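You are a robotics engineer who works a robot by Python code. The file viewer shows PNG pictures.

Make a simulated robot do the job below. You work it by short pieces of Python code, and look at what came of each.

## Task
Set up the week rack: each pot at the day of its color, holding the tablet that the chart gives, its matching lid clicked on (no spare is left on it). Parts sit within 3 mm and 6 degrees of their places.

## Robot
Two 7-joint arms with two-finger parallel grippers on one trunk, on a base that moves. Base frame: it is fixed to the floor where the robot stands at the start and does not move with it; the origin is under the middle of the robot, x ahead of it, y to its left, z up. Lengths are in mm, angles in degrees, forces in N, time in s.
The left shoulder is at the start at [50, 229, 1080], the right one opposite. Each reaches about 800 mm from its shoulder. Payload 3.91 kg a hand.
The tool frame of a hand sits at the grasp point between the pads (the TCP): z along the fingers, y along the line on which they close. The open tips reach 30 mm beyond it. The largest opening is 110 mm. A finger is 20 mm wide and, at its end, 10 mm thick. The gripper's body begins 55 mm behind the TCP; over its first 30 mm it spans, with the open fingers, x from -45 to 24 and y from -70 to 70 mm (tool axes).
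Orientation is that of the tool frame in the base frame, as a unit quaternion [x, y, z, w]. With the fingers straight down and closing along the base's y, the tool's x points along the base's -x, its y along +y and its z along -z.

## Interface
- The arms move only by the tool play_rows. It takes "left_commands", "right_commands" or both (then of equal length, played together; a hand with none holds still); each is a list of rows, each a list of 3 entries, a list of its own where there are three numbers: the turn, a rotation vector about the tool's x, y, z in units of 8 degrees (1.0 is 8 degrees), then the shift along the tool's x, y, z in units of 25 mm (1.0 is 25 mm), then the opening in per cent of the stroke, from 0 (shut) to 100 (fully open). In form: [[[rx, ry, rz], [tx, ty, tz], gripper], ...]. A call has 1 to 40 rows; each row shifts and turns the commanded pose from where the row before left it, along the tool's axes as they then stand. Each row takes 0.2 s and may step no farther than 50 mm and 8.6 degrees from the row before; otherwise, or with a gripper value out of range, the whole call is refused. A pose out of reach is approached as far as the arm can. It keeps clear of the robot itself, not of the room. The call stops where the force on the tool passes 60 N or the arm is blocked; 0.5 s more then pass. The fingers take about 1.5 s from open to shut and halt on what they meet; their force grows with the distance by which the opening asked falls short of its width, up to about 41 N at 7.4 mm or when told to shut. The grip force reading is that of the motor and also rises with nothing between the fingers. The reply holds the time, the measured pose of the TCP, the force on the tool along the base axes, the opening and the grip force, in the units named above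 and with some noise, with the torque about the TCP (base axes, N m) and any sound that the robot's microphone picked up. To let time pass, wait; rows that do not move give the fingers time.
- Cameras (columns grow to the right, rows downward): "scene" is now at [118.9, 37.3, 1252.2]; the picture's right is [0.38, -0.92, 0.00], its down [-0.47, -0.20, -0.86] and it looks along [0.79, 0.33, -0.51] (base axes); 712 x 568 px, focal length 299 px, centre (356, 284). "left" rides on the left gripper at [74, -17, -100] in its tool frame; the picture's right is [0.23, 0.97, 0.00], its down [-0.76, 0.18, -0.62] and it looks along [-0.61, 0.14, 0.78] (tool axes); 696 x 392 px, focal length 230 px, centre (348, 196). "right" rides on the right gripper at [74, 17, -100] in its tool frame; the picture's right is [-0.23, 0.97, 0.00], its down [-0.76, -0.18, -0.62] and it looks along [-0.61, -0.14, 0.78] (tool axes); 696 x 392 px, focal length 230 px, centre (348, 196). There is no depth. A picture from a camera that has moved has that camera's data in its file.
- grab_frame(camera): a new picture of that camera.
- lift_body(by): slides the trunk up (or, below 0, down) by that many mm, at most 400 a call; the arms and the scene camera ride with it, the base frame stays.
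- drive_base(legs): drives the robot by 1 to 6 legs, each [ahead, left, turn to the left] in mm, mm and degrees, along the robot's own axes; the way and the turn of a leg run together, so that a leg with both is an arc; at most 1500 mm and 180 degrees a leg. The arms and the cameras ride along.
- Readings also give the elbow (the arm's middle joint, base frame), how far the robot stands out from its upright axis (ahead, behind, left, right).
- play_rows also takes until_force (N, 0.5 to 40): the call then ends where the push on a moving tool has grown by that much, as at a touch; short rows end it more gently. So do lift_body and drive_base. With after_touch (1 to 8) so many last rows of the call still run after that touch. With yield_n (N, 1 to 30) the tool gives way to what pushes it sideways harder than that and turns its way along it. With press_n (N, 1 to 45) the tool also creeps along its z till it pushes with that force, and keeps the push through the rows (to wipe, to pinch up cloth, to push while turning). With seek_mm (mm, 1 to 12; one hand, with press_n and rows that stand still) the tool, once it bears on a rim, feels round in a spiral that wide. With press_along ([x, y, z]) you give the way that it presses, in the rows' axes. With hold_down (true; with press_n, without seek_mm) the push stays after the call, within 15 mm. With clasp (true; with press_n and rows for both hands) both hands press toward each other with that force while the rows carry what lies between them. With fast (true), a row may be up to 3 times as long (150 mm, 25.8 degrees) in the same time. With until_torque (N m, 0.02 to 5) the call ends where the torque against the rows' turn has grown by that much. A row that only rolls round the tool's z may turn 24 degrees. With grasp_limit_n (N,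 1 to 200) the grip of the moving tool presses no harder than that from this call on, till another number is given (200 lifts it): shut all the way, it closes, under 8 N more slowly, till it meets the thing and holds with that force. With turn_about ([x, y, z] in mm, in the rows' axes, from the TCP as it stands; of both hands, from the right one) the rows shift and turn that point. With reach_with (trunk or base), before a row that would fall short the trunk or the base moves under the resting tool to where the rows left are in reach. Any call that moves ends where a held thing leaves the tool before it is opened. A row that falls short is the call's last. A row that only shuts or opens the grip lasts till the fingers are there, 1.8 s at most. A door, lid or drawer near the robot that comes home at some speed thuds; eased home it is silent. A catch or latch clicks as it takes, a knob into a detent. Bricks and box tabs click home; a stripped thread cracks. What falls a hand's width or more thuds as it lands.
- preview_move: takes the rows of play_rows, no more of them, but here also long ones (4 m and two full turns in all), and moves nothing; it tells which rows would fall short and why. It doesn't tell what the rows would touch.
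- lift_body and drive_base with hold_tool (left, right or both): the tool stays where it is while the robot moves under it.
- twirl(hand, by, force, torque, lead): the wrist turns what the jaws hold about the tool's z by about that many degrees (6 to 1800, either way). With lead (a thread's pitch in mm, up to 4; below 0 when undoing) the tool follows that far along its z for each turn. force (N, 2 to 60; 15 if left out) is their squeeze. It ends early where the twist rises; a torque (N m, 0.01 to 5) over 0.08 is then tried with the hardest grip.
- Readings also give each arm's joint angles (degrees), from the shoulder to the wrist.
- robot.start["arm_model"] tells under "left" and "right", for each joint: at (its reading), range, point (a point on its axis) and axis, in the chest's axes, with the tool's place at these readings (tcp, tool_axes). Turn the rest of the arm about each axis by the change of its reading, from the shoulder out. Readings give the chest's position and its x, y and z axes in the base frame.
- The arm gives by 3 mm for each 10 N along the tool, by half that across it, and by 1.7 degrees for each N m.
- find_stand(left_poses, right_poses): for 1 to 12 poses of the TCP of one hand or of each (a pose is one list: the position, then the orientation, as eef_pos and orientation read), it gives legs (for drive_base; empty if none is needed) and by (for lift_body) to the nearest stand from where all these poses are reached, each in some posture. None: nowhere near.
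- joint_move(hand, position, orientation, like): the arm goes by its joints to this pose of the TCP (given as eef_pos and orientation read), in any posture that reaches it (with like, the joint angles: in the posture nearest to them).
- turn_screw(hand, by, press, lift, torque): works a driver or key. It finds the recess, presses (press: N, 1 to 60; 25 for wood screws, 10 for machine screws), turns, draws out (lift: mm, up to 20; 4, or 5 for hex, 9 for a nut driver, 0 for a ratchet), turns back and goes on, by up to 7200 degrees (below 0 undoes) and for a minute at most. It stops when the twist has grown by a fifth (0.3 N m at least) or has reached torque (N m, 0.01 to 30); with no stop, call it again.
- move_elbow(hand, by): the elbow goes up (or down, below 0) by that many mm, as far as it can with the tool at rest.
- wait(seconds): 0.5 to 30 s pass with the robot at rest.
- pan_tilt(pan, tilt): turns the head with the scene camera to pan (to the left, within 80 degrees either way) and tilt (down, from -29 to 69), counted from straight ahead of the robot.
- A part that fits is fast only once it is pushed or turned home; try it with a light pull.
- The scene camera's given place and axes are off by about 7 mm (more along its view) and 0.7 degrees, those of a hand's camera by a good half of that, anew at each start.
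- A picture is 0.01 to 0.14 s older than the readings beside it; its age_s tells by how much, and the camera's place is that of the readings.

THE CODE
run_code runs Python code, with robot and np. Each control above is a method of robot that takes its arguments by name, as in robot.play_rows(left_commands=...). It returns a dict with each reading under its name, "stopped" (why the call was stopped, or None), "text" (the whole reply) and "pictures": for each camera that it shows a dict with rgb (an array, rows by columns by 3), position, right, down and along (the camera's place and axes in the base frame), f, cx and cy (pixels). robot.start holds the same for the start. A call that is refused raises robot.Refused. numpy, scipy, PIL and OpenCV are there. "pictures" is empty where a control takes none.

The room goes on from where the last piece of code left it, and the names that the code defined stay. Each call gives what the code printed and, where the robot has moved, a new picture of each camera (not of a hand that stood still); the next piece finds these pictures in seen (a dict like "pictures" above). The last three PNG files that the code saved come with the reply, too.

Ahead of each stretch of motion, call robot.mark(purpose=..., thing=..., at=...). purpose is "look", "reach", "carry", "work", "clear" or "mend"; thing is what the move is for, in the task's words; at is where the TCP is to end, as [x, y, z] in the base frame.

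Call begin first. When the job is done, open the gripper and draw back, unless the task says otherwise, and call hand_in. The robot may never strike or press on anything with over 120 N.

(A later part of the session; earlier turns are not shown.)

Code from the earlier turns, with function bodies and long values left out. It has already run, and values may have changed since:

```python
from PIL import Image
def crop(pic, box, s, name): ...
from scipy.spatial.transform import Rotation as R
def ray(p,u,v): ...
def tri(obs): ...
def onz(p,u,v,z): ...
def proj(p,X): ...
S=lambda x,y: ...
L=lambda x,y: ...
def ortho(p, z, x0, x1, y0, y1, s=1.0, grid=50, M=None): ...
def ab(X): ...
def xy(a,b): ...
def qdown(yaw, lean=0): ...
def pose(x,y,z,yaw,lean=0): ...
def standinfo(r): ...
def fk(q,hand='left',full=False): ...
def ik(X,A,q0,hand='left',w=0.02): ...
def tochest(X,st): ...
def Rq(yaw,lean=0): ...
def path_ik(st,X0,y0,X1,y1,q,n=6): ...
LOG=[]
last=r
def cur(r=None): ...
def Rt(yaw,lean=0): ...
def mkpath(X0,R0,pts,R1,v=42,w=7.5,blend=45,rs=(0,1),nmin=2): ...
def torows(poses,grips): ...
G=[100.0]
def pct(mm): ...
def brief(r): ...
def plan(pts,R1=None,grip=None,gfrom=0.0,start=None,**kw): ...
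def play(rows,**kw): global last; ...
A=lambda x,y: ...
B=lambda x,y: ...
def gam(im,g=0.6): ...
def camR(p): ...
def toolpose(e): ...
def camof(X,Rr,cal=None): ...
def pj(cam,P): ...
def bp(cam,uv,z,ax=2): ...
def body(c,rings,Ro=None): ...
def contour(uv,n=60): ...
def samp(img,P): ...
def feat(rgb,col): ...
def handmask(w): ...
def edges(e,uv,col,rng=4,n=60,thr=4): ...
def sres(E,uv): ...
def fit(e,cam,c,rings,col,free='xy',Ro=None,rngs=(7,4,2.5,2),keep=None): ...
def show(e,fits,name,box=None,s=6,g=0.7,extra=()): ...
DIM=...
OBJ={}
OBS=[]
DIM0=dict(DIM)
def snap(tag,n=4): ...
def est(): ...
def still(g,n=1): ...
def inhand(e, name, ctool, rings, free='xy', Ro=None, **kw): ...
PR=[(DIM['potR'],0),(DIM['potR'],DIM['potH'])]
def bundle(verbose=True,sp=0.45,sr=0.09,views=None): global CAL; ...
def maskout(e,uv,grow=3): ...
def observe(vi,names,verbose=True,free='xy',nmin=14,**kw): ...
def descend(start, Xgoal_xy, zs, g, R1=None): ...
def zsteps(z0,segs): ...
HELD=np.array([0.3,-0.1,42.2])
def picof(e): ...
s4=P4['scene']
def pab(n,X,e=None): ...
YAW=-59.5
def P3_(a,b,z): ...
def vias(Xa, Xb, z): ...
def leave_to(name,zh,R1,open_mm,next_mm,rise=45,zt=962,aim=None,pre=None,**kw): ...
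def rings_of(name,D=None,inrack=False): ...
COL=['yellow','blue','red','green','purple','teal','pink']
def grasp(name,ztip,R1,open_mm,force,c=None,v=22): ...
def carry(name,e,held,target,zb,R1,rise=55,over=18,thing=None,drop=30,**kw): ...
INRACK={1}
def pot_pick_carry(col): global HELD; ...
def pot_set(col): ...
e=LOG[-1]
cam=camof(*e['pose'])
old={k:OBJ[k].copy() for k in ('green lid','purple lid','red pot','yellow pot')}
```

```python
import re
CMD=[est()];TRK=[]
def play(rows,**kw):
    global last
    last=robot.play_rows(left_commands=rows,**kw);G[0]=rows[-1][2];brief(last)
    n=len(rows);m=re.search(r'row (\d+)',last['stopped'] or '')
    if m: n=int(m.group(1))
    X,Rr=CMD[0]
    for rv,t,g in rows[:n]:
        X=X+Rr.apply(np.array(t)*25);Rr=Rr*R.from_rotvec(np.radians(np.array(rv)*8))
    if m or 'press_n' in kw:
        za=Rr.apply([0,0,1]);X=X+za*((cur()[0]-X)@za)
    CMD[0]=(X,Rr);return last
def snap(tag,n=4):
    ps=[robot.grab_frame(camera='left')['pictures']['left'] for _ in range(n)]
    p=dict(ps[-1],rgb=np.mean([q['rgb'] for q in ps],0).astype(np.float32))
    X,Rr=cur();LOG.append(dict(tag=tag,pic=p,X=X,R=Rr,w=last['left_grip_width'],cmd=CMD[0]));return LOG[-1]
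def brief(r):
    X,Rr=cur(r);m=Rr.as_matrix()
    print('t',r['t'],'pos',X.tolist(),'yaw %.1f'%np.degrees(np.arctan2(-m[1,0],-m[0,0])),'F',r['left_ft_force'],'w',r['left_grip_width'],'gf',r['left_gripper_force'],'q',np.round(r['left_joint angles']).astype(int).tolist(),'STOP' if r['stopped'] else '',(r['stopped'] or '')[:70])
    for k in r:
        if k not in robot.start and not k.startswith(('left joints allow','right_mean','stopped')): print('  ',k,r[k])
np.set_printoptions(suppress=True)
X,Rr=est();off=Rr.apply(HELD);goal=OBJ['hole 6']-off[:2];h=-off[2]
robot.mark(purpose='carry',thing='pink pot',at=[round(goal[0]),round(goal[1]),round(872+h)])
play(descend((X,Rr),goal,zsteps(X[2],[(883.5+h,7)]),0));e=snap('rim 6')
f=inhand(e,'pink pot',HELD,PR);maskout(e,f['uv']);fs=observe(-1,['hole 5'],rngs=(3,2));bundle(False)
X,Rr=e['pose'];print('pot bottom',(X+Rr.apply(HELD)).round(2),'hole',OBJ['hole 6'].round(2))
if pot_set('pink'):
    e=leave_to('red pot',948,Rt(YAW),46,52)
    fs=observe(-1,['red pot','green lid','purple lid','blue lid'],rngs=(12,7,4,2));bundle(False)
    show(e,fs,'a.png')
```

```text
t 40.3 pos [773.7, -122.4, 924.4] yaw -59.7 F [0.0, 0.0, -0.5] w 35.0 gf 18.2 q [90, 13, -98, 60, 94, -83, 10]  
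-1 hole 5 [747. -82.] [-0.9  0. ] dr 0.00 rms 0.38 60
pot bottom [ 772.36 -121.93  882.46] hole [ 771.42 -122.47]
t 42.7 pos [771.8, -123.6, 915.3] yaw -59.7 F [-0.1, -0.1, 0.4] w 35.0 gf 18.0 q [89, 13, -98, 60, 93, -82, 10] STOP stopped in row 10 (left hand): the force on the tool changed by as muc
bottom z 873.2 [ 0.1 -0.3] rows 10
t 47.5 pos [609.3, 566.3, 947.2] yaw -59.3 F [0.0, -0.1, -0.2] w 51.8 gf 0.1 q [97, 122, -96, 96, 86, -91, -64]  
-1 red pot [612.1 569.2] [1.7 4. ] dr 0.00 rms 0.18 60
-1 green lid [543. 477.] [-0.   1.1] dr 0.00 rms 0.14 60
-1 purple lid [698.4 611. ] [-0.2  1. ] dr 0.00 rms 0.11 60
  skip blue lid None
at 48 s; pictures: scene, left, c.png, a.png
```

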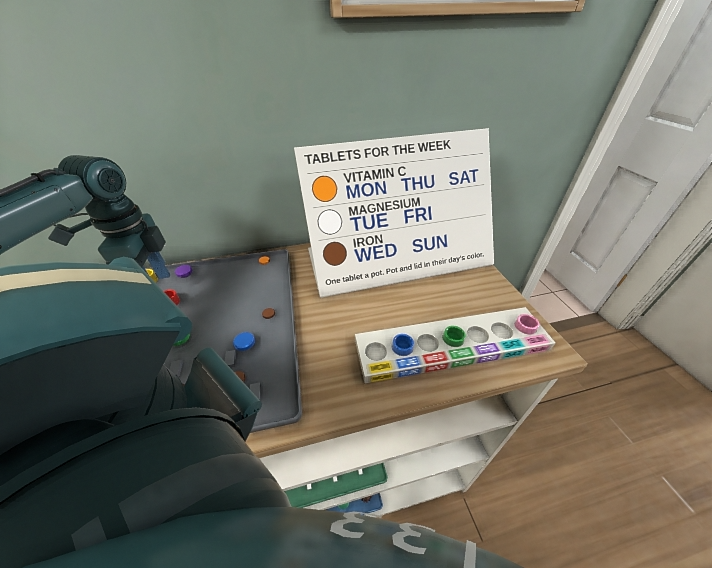

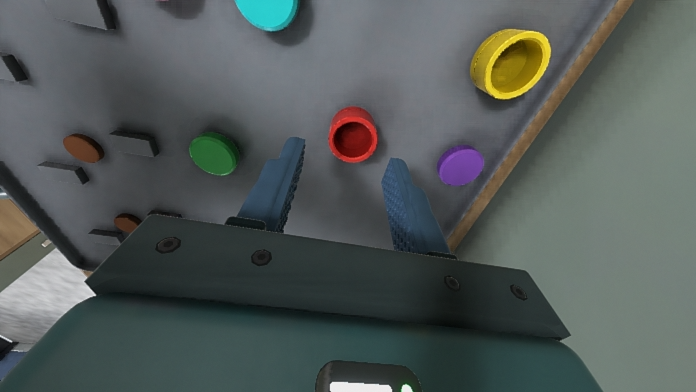

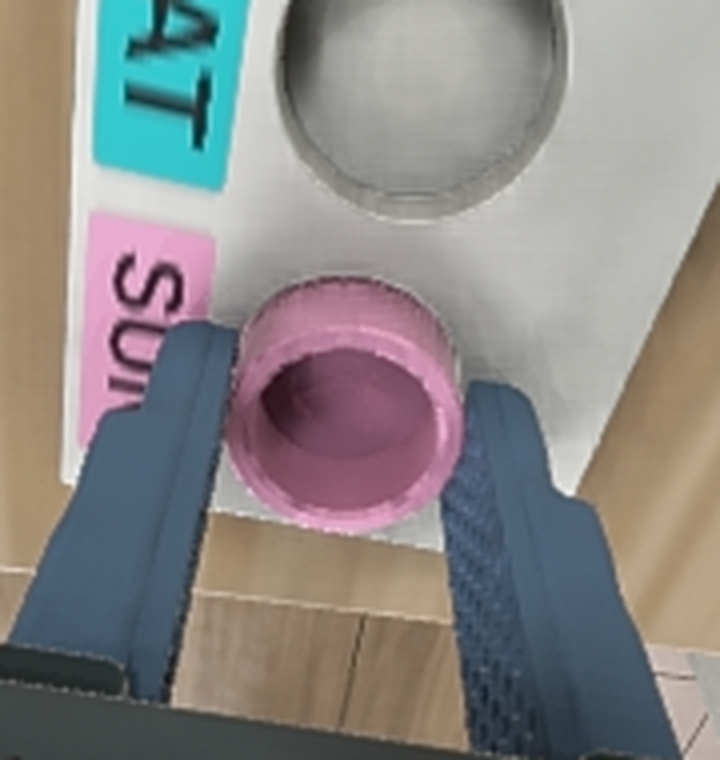

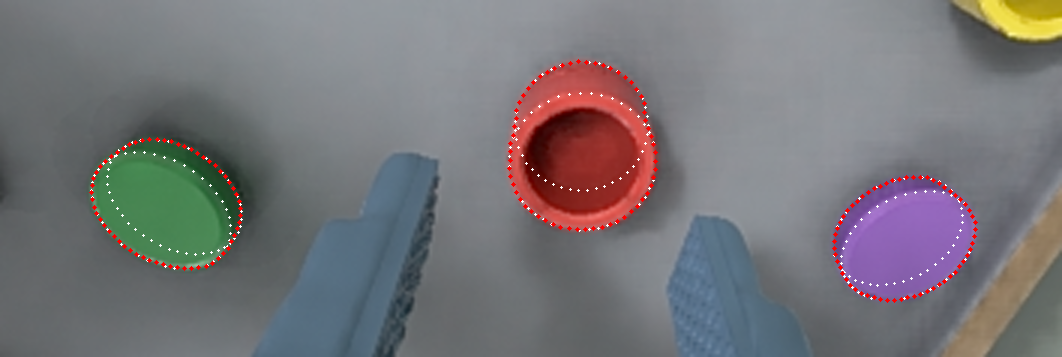

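```python
e=LOG[-1];cam=camof(*e['pose'])
OBJ['yellow pot']=bp(cam,(520,66),887)[:2]
fs=observe(-1,['yellow pot','teal lid','brown tab 2'],rngs=(10,6,4,2));bundle(False);print(OBJ['yellow pot'],ab(OBJ['yellow pot']))
pot_pick_carry('red')
def resid():
    for e in LOG:
        if 'cmd' in e:
            X,Rr=e.get('pose') or toolpose(e);print(e['tag'],(X-e['cmd'][0]).round(1),np.degrees((Rr*e['cmd'][1].inv()).as_rotvec()).round(2))
resid()
```

```text
-1 yellow pot [649.9 670.1] [-0.2 -1.7] dr 0.00 rms 0.21 60
-1 teal lid [519.5 594.7] [-0.7 -0.6] dr 0.00 rms 0.34 22
-1 brown tab 2 [458.8 398.2] [ 0.1 -0.4] dr 0.00 rms 0.18 60
[650.01089909 670.11464198] [906.34716348 223.83614895]
t 49.3 pos [612.0, 569.9, 906.2] yaw -59.3 F [0.8, -0.6, -0.2] w 34.6 gf 18.0 q [98, 121, -104, 94, 85, -83, -64]  
   left_mean force [0.14, -0.17, -0.21]
  goal [612.2 568.7 907.2] got [612.  569.3 906.9]
held [-0.68 -0.27 42.24] [-1.16 -0.23 42.24] [-1.02 -0.26 41.95] 0.23 37
t 53.0 pos [674.9, 40.3, 942.1] yaw -59.7 F [0.1, 0.1, -1.3] w 34.6 gf 17.8 q [94, 48, -100, 112, 90, -83, 26]  
held now [-1.27 -0.36 42.24] 0.25 38
-1 hole 2 [676.3  40.2] [-0.   0.8] dr 0.00 rms 0.24 26
  skip hole 4 (11, 0.07, 0)
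CAL [-2.31  2.16  3.59  0.08  0.14  0.13] sd [0.37 0.27 0.58 0.05 0.06 0.05] it 5
{'z0': 864.66, 'potH': 21.97, 'potR': 17.82, 'lidz0': 3.96, 'lidH': 11.84, 'lidR': 17.82, 'tabH': 3.67, 'brownR': 12.38, 'whiteR': 12.56, 'orangeR': 12.97, 'rackz': 879.29, 'holeR': 18.83, 'seat': 872.0}
pose d [[0.01, -0.41, 0.22, -0.0, -0.01, -0.04], [0.02, -0.5, 0.16, -0.02, -0.0, -0.0]]
pot bottom [675.43  38.65 900.01] hole [676.34  39.49]
rim 6 [ 0.7  0.6 -1.1] [0.02 0.06 0.02]
set pink pot [0.8 0.3 0.1] [0.01 0.11 0.03]
hover red pot [-0.7  0.5 -0.5] [-0.24  0.26  0.12]
grip red pot [-1.2  1.  -0.8] [-0.1   0.07  0.29]
carry red pot [ 0.8  0.6 -0.9] [-0.01  0.21  0.08]
at 53 s; pictures: scene, left, a.png, b.png
```

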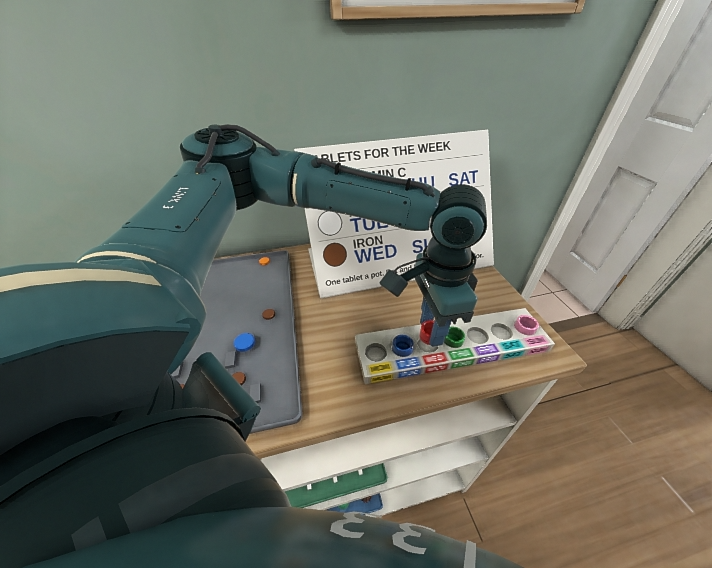

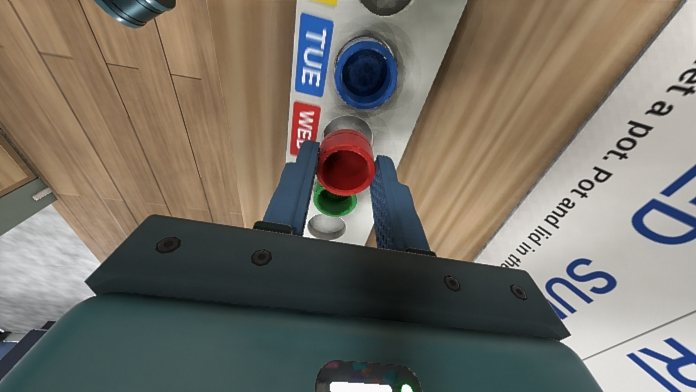

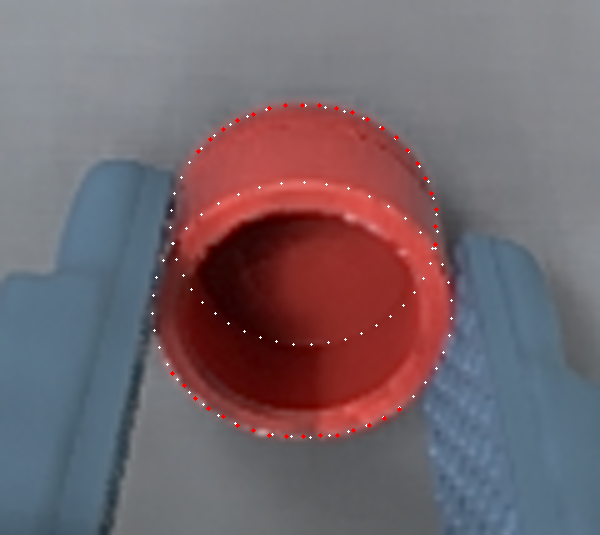

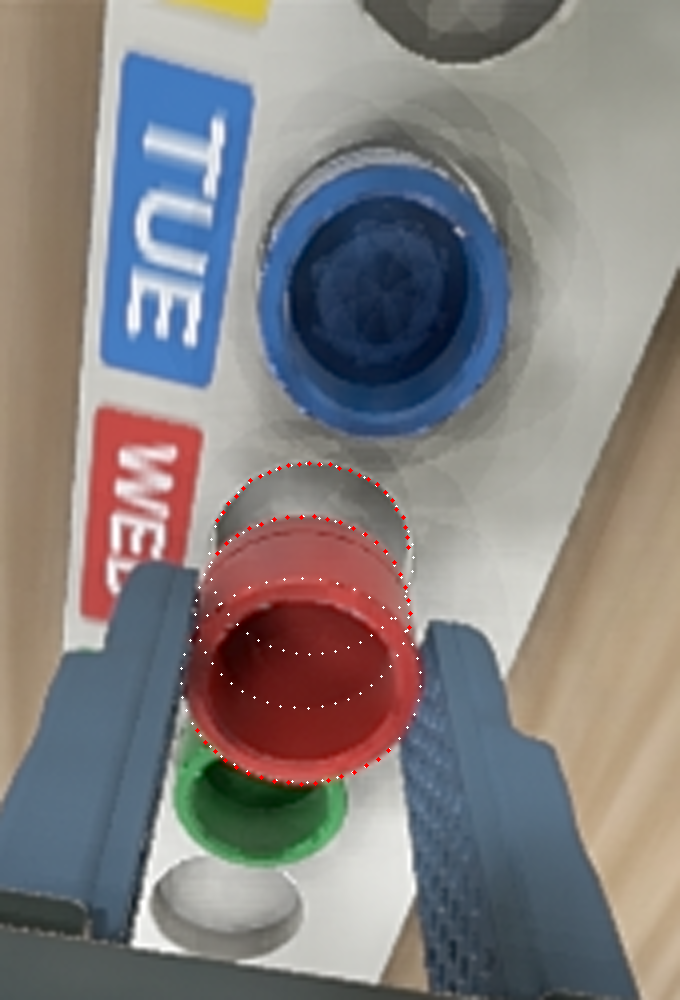

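```python
ok=pot_set('red');print(ok)
h0=picof(LOG[0])
print('skirting foot',[ab(onz(h0,*L(*q)[1:],0)).round() for q in ((1440,290),(1500,318))])
e6=[e for e in LOG if e['tag']=='carry pink pot'][0]
crop(dict(rgb=gam(e6['pic']['rgb'],.8)),(400,170,560,280),6,'a.png')
crop(s4,(470,200,600,350),6,'b.png')
```

```text
t 56.0 pos [674.7, 41.1, 913.9] yaw -59.7 F [0.0, 0.4, 0.7] w 34.6 gf 18.2 q [91, 48, -101, 111, 87, -80, 26] STOP stopped in row 13 (left hand): the force on the tool changed by as muc
bottom z 871.7 [-0.8  0.4] rows 13
True
skirting foot [array([1223., 1463.]), array([1290., 1553.])]
at 56 s; pictures: scene, left, c.png, a.png, b.png
```

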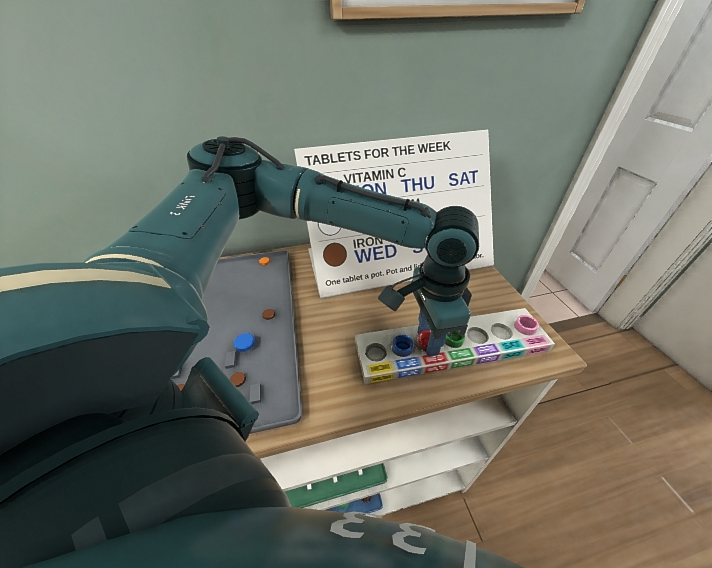

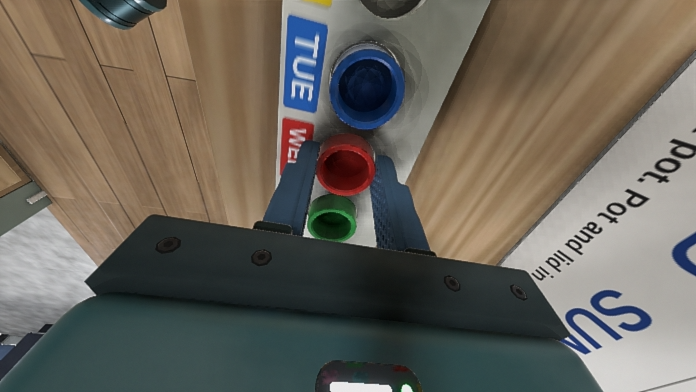

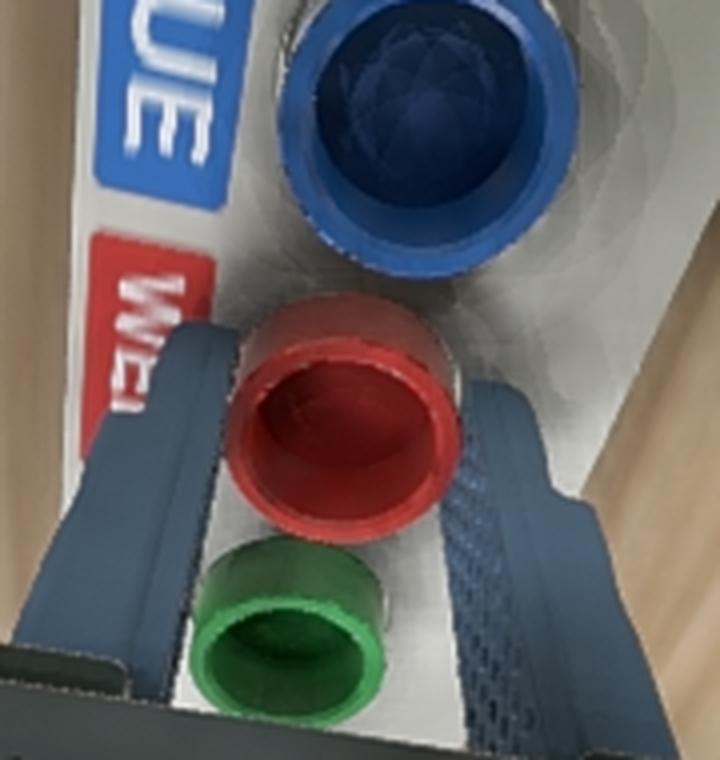

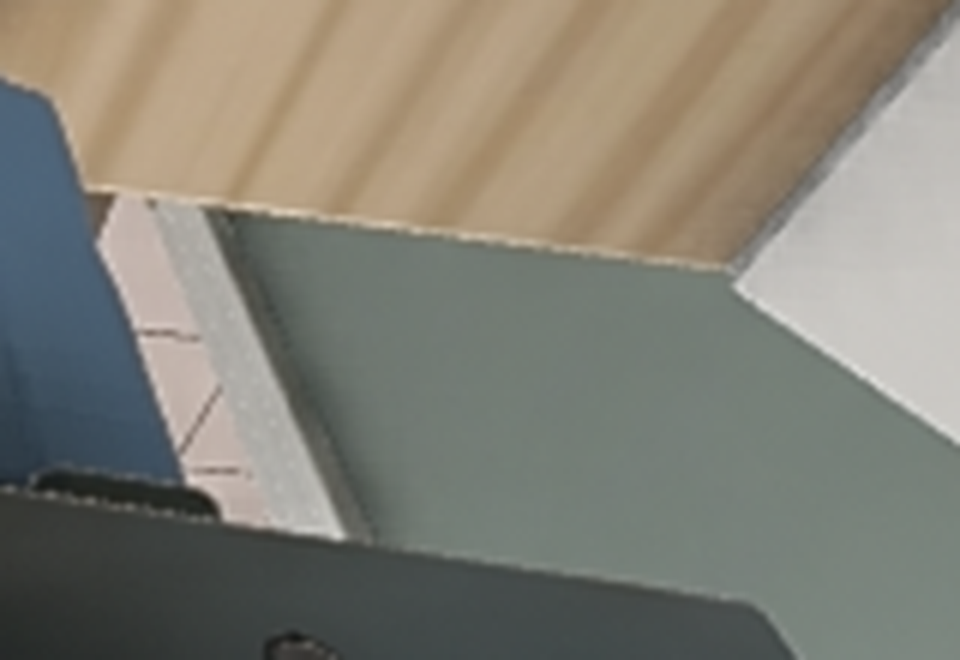

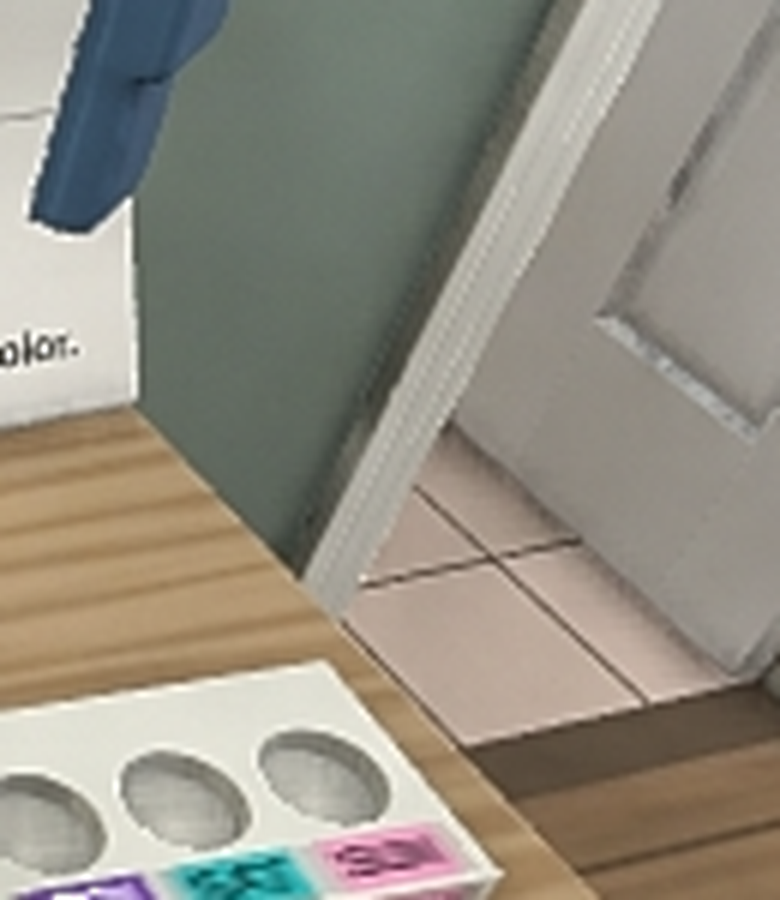

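```python
print('threshold',[ab(onz(s4,470+u/6,200+v/6,0)).round() for u,v in ((520,808),(778,742))])
def cstart(dest):
    # commanded pose, shifted by the mean error seen so far on that side of the table
    side=ab(dest)[1]<-110
    es=[e for e in LOG if 'cmd' in e][-24:]
    ps=[(e.get('pose') or toolpose(e),e['cmd']) for e in es]
    rb=R.concatenate([p[1]*c[1].inv() for p,c in ps]).mean()
    here=CMD[0][0]
    d=[p[0]-c[0] for p,c in ps if (ab(p[0])[1]<-110)==side];dz=np.mean([(p[0]-c[0])[2] for p,c in ps[-2:]])
    m=np.mean([c[0] for p,c in ps if (ab(p[0])[1]<-110)==side][-6:],0)
    b=np.mean(d[-6:],0)+rb.apply(here-m)-(here-m);b[2]=dz
    return here+b,rb*CMD[0][1]
def leave_to(name,zh,R1,open_mm,next_mm,rise=45,zt=962,aim=None,rs=(0.15,0.9),**kw):
    hov=np.r_[OBJ[name],zh] if aim is None else np.array(aim,float);X,Rr=cstart(hov)
    pts=[np.r_[X[:2],max(X[2]+rise,zt)]]+vias(X,hov,max(zt,X[2]+rise))+[np.r_[hov[:2],max(zt,hov[2]+8)],hov]
    G0=G[0]
    if open_mm is not None: G[0]=pct(open_mm)
    rows,poses=plan(pts,R1,grip=pct(next_mm),gfrom=.3,start=(X,Rr),rs=rs,**kw)
    if open_mm is not None: rows=still(pct(open_mm))+rows
    pv=robot.preview_move(left_commands=rows)['text']
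    if not pv.startswith('every row'): print(pv);G[0]=G0;return None
    robot.mark(purpose='reach',thing=name,at=[round(hov[0]),round(hov[1]),round(hov[2]-40)])
    play(rows);return snap('hover '+name)
def carry(name,e,held,target,zb,R1,rise=55,over=18,thing=None,drop=30,rs=(0.12,0.88),**kw):
    hov=np.r_[target,zb]-R1.apply(held);X,Rr=cstart(hov);zt=max(X[2]+rise,hov[2]+over)
    pts=[np.r_[X[:2],zt]]+vias(X,hov,zt)+[np.r_[hov[:2],zt],hov];G[0]=0
    rows,poses=plan(pts,R1,start=(X,Rr),rs=rs,**kw)
    pv=robot.preview_move(left_commands=rows)['text']
    if not pv.startswith('every row'): print(pv);return None
    robot.mark(purpose='carry',thing=thing or name,at=(hov-[0,0,drop]).round().tolist())
    play(rows);return snap('carry '+name)
e=leave_to('yellow pot',948,Rt(30.5),46,52,rs=(0.12,0.72))
fs=observe(-1,['yellow pot','purple lid','teal pot','teal lid','orange tab 1','orange tab 2','purple pot'],rngs=(8,5,3,2));bundle()
show(e,fs,'a.png')
```

```text
threshold [array([ 1088., -1438.]), array([ 1107., -1734.])]
t 61.4 pos [651.3, 669.8, 950.2] yaw 30.4 F [0.1, 0.7, -0.2] w 52.6 gf 0.0 q [98, 108, -96, 61, 87, -90, 6]  
-1 yellow pot [650.7 672. ] [0.7 1.9] dr 0.00 rms 0.13 60
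-1 purple lid [699.5 612.3] [0.7 1.8] dr 0.00 rms 0.12 55
-1 teal pot [565.2 722. ] [1.3 3. ] dr 0.00 rms 0.12 60
  skip teal lid None
  skip orange tab 1 None
-1 orange tab 2 [519.9 775.3] [1.5 6.1] dr 0.00 rms 0.35 60
-1 purple pot [479.2 725.1] [0.8 2.6] dr 0.00 rms 0.25 20
CAL [-1.74  2.13  2.89  0.07  0.14  0.14] sd [0.3  0.23 0.52 0.04 0.06 0.05] it 7
{'z0': 865.21, 'potH': 22.04, 'potR': 17.82, 'lidz0': 4.0, 'lidH': 11.93, 'lidR': 17.83, 'tabH': 3.71, 'brownR': 12.39, 'whiteR': 12.58, 'orangeR': 12.74, 'rackz': 879.9, 'holeR': 18.84, 'seat': 872.0}
pose d [[-0.01, -0.53, 0.16, -0.02, 0.0, -0.0], [-0.32, -0.63, 0.02, -0.06, 0.01, 0.01]]
at 61 s; pictures: scene, left, a.png
```

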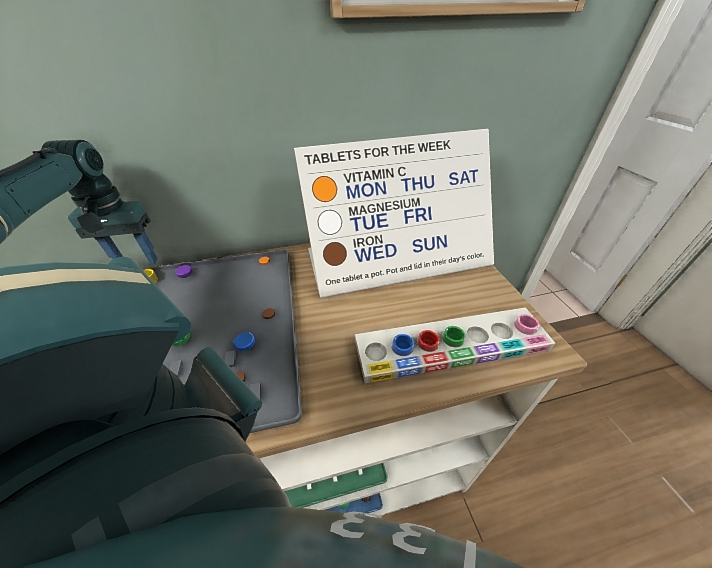

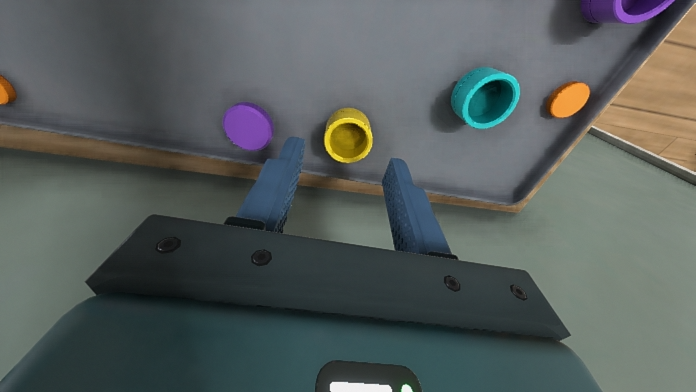

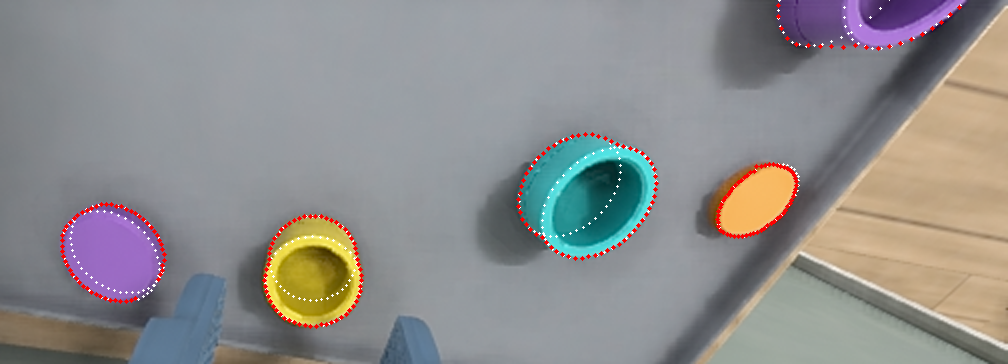

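```python
e=LOG[-1];cam=camof(*e['pose'])
print('skirting foot',[ab(bp(cam,uv,0)).round() for uv in ((592,125),(695,173))])
TOBS=[o for o in OBS if ' tab' in o[1]];OBS[:]=[o for o in OBS if ' tab' not in o[1]];bundle()
def pot_pick_carry(col,yaw=YAW,rs=(0.12,0.88)):
    global HELD,PR
    PR=[(DIM['potR'],0),(DIM['potR'],DIM['potH'])]
    name=col+' pot';i=COL.index(col)
    e=grasp(name,DIM['z0']+DIM['potH']-9.5,Rt(yaw),49,20)
    assert 32<e['w']<37,'grip width'
    X,Rr=toolpose(e);ct=Rr.inv().apply(np.r_[OBJ[name],DIM['z0']]-X)
    f=inhand(e,name,ct,PR);f2=inhand(e,name,ct,PR,'xyz');print('held',ct.round(2),f['c'].round(2),f2['c'].round(2),round(f['rms'],2),f['n'])
    HELD=f['c'];show(e,[f],'a.png',s=5)
    e=carry(name,e,HELD,OBJ['hole %d'%i],901,Rt(YAW),rs=rs)
    f=inhand(e,name,HELD,PR);print('held now',f['c'].round(2),round(f['rms'],2),f['n']);maskout(e,f['uv']);HELD=.5*(HELD+f['c'])
    cam=camof(*toolpose(e))
    for j in INRACK: maskout(e,pj(cam,body(OBJ['hole %d'%j],rings_of('blue pot R'))))
    fs=observe(-1,['hole %d'%j for j in range(max(0,i-1),min(7,i+3)) if j not in INRACK],rngs=(4,3,2))
    bundle(False)
    X,Rr=est();print('pot bottom',(X+Rr.apply(HELD)).round(2),'hole',OBJ['hole %d'%i].round(2))
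    show(e,fs+[f],'b.png',(270,0,440,250),4)
pot_pick_carry('yellow',30.5,rs=(0.3,0.9))
```

```text
skirting foot [array([1005., 1411.]), array([1120., 2183.])]
CAL [-1.5   2.12  2.91  0.06  0.06  0.12] sd [0.31 0.25 0.52 0.05 0.07 0.05] it 5
{'z0': 865.11, 'potH': 22.02, 'potR': 17.85, 'lidz0': 4.49, 'lidH': 12.47, 'lidR': 17.79, 'tabH': 5.0, 'brownR': 12.0, 'whiteR': 13.0, 'orangeR': 12.5, 'rackz': 880.0, 'holeR': 18.84, 'seat': 872.0}
pose d [[-0.02, -0.56, 0.17, -0.02, 0.0, -0.0], [-0.28, -0.66, 0.08, -0.05, 0.01, 0.01]]
t 63.5 pos [650.2, 672.4, 907.3] yaw 30.5 F [0.5, 0.4, -0.2] w 34.2 gf 18.8 q [100, 108, -108, 59, 92, -81, 4]  
   left_mean force [0.04, 0.13, -0.02]
  goal [650.  671.  907.6] got [649.9 672.3 907.8]
held [ 0.78 -0.98 42.69] [-0.69 -0.05 42.69] [-1.01 -0.02 43.3 ] 0.19 36
t 68.5 pos [628.2, 123.1, 942.9] yaw -59.3 F [-0.7, 0.3, -0.5] w 34.2 gf 18.7 q [93, 66, -99, 129, 87, -84, 26]  
held now [-0.78 -0.24 42.69] 0.26 37
-1 hole 0 [629.  121.4] [0.5 0.5] dr 0.00 rms 0.25 26
pot bottom [628.41 120.87 900.26] hole [628.52 120.97]
at 69 s; pictures: scene, left, a.png, b.png
```

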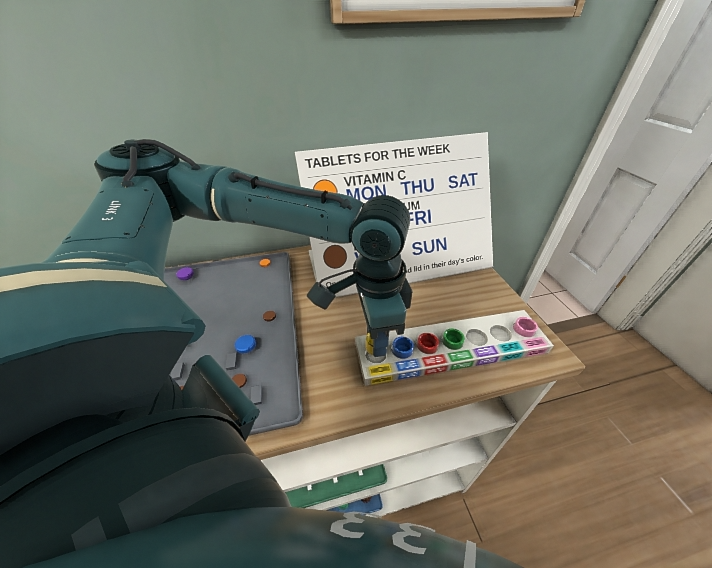

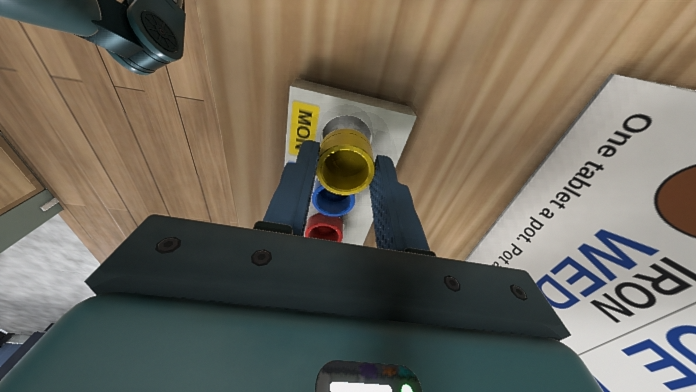

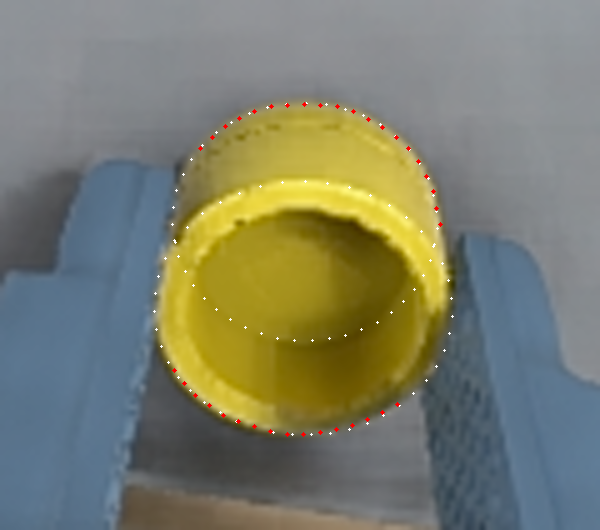

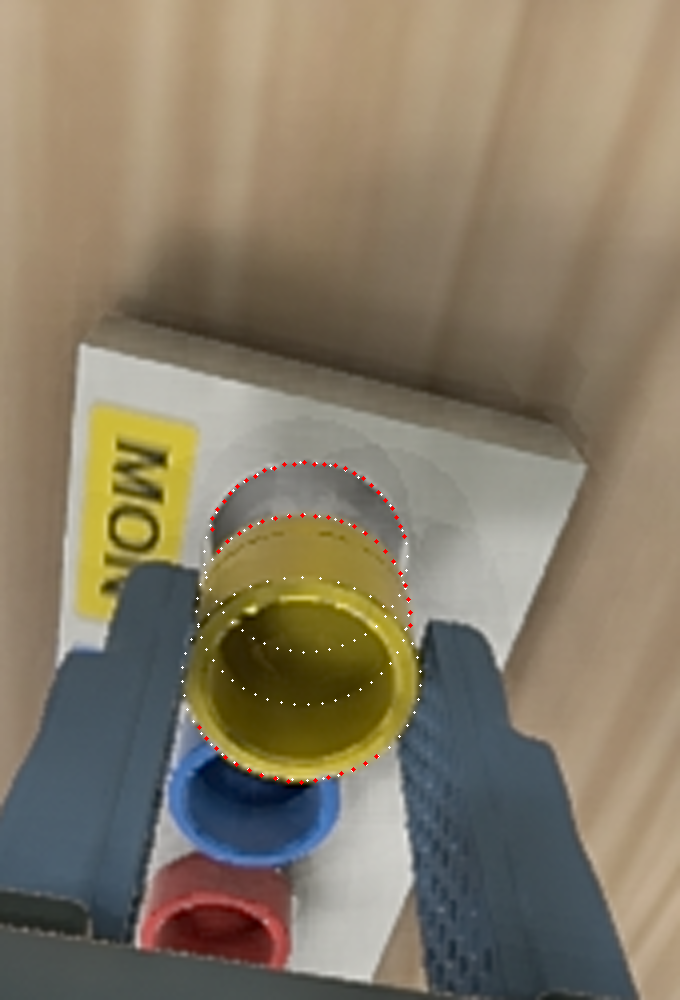

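```python
assert pot_set('yellow')
e=leave_to('teal pot',948,Rt(YAW),46,52)
fs=observe(-1,['teal pot','purple pot','teal lid','pink lid','purple lid'],rngs=(8,5,3,2));bundle(False)
Image.fromarray(e['pic']['rgb'].astype(np.uint8)).resize((1392,784),Image.LANCZOS).save('c.png')
assert any(o[0]==len(LOG)-1 and o[1]=='teal pot' for o in OBS)
pot_pick_carry('teal')
```

```text
t 71.5 pos [628.1, 121.9, 915.0] yaw -59.3 F [-0.4, 0.7, 0.1] w 34.2 gf 19.3 q [89, 65, -101, 128, 82, -81, 26] STOP stopped in row 13 (left hand): the force on the tool changed by as muc
bottom z 872.1 [-0.5  0.4] rows 13
t 76.0 pos [564.6, 720.1, 948.9] yaw -59.4 F [0.1, 0.0, -0.5] w 52.0 gf 0.0 q [95, 118, -95, 60, 88, -88, -95]  
-1 teal pot [564.7 721.4] [0.5 0.3] dr 0.00 rms 0.16 60
-1 purple pot [478.6 724.6] [0.5 0.4] dr 0.00 rms 0.20 48
-1 teal lid [520.1 596.1] [0.7 0.7] dr 0.00 rms 0.10 41
-1 pink lid [465.8 564. ] [0.5 0.9] dr 0.00 rms 0.36 54
  skip purple lid None
t 78.0 pos [565.3, 721.7, 905.4] yaw -59.3 F [-0.7, 1.0, 0.3] w 34.7 gf 17.3 q [99, 117, -104, 57, 91, -82, -96]  
   left_mean force [0.06, 0.11, -0.1]
  goal [564.4 721.2 907.6] got [565.1 721.6 906.4]
held [ 0.12 -0.66 41.38] [ 0.31 -0.29 41.38] [-0.18 -0.18 42.32] 0.34 38
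t 83.0 pos [749.4, -83.0, 941.7] yaw -59.5 F [0.0, 0.3, -0.7] w 34.7 gf 17.6 q [89, 23, -94, 77, 90, -85, 16]  
held now [ 0.4  -0.29 41.38] 0.25 38
-1 hole 4 [723.8 -41.3] [ 0.1 -0.2] dr 0.00 rms 0.30 60
-1 hole 5 [747.6 -81.9] [ 0.1 -0.2] dr 0.00 rms 0.12 27
pot bottom [748.47 -82.41 900.08] hole [747.48 -81.68]
at 83 s; pictures: scene, left, c.png, a.png, b.png
```

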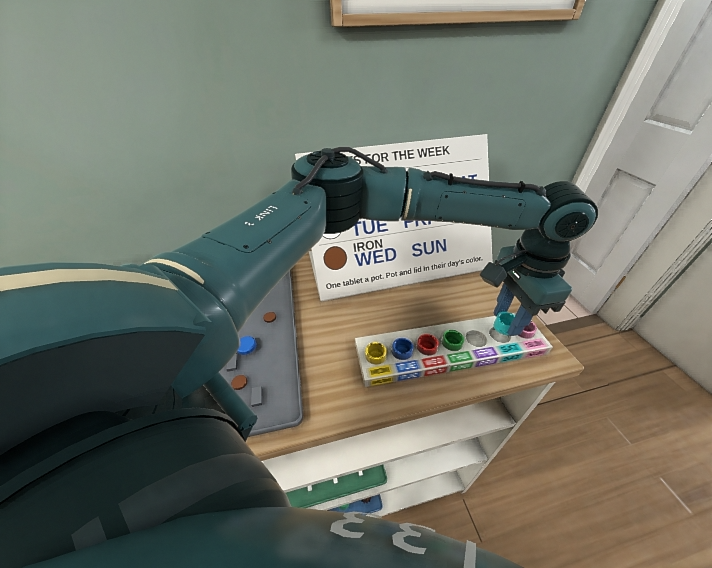

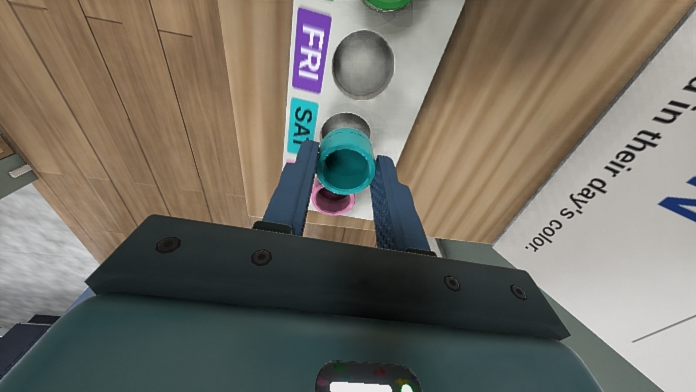

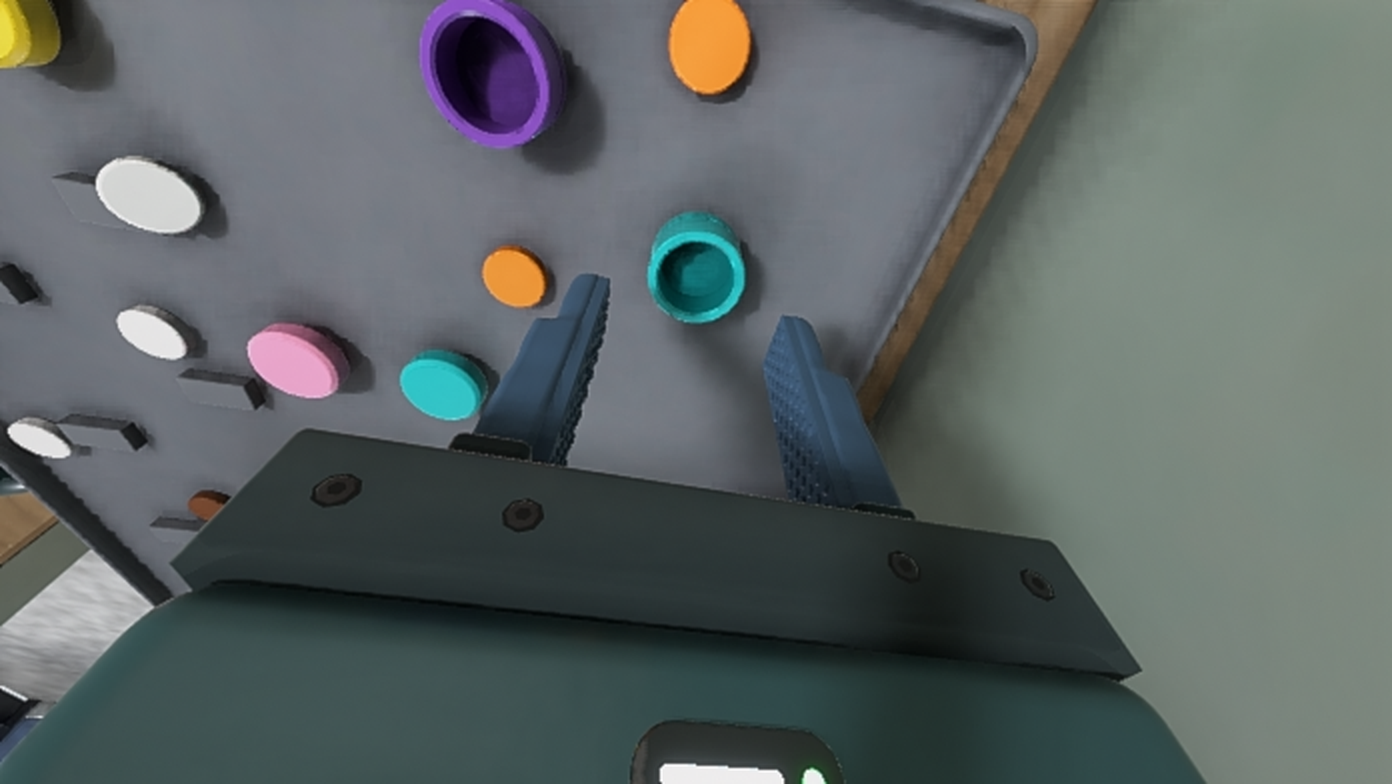

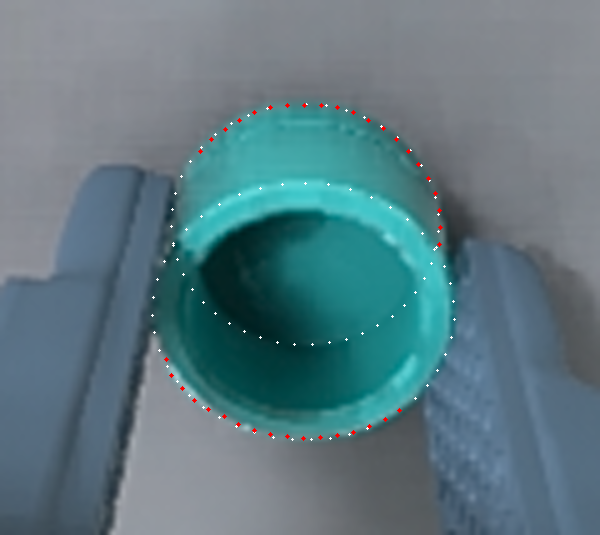

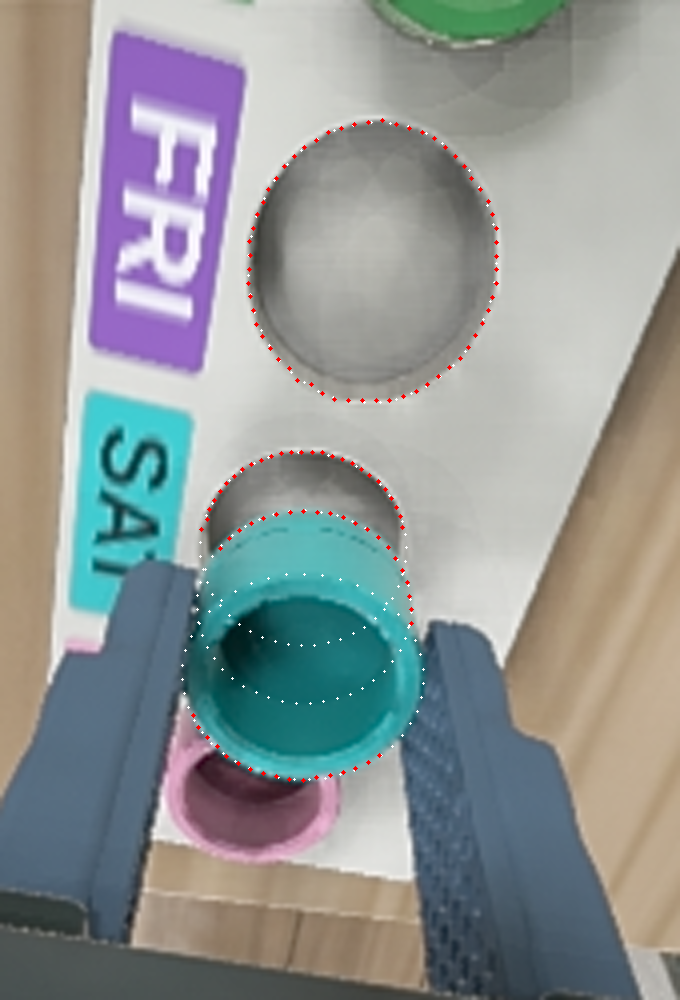

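```python
assert pot_set('teal')
e=leave_to('purple pot',948,Rt(YAW),46,52)
fs=observe(-1,['purple pot','teal lid','pink lid','yellow lid'],rngs=(8,5,3,2));bundle(False)
Image.fromarray(e['pic']['rgb'].astype(np.uint8)).resize((1392,784),Image.LANCZOS).save('c.png')
assert any(o[0]==len(LOG)-1 and o[1]=='purple pot' for o in OBS)
pot_pick_carry('purple')
```

```text
t 86.0 pos [747.9, -81.4, 913.7] yaw -59.5 F [1.0, -0.5, 0.2] w 34.7 gf 17.4 q [87, 23, -97, 77, 89, -82, 17] STOP stopped in row 13 (left hand): the force on the tool changed by as muc
bottom z 872.3 [-0.4  0.7] rows 13
t 91.6 pos [480.6, 724.6, 947.8] yaw -59.3 F [-0.1, -0.2, 0.1] w 52.2 gf 0.1 q [94, 131, -94, 69, 88, -88, -100]  
-1 purple pot [478.7 724.2] [ 0.4 -0.1] dr 0.00 rms 0.27 60
  skip teal lid None
  skip pink lid None
-1 yellow lid [358.4 637.3] [0.9 0.5] dr 0.00 rms 0.21 60
t 93.5 pos [478.6, 724.0, 906.4] yaw -59.7 F [-0.2, -0.6, -0.2] w 34.6 gf 18.1 q [98, 131, -101, 68, 87, -83, -100]  
   left_mean force [-0.15, -0.15, -0.04]
  goal [478.4 724.2 907.6] got [478.1 724.  906.8]
held [-0.34  0.39 41.72] [ 0.65 -0.49 41.72] [-0.11 -0.36 43.26] 0.49 37
t 98.6 pos [725.6, -42.2, 941.8] yaw -59.6 F [0.4, 0.2, -0.2] w 34.6 gf 18.4 q [90, 31, -95, 90, 90, -85, 21]  
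held now [ 0.77 -0.49 41.72] 0.26 37
-1 hole 4 [724. -41.] [0.3 0.2] dr 0.00 rms 0.28 27
pot bottom [724.67 -42.33 900.3 ] hole [723.72 -41.18]
at 99 s; pictures: scene, left, c.png, a.png, b.png
```

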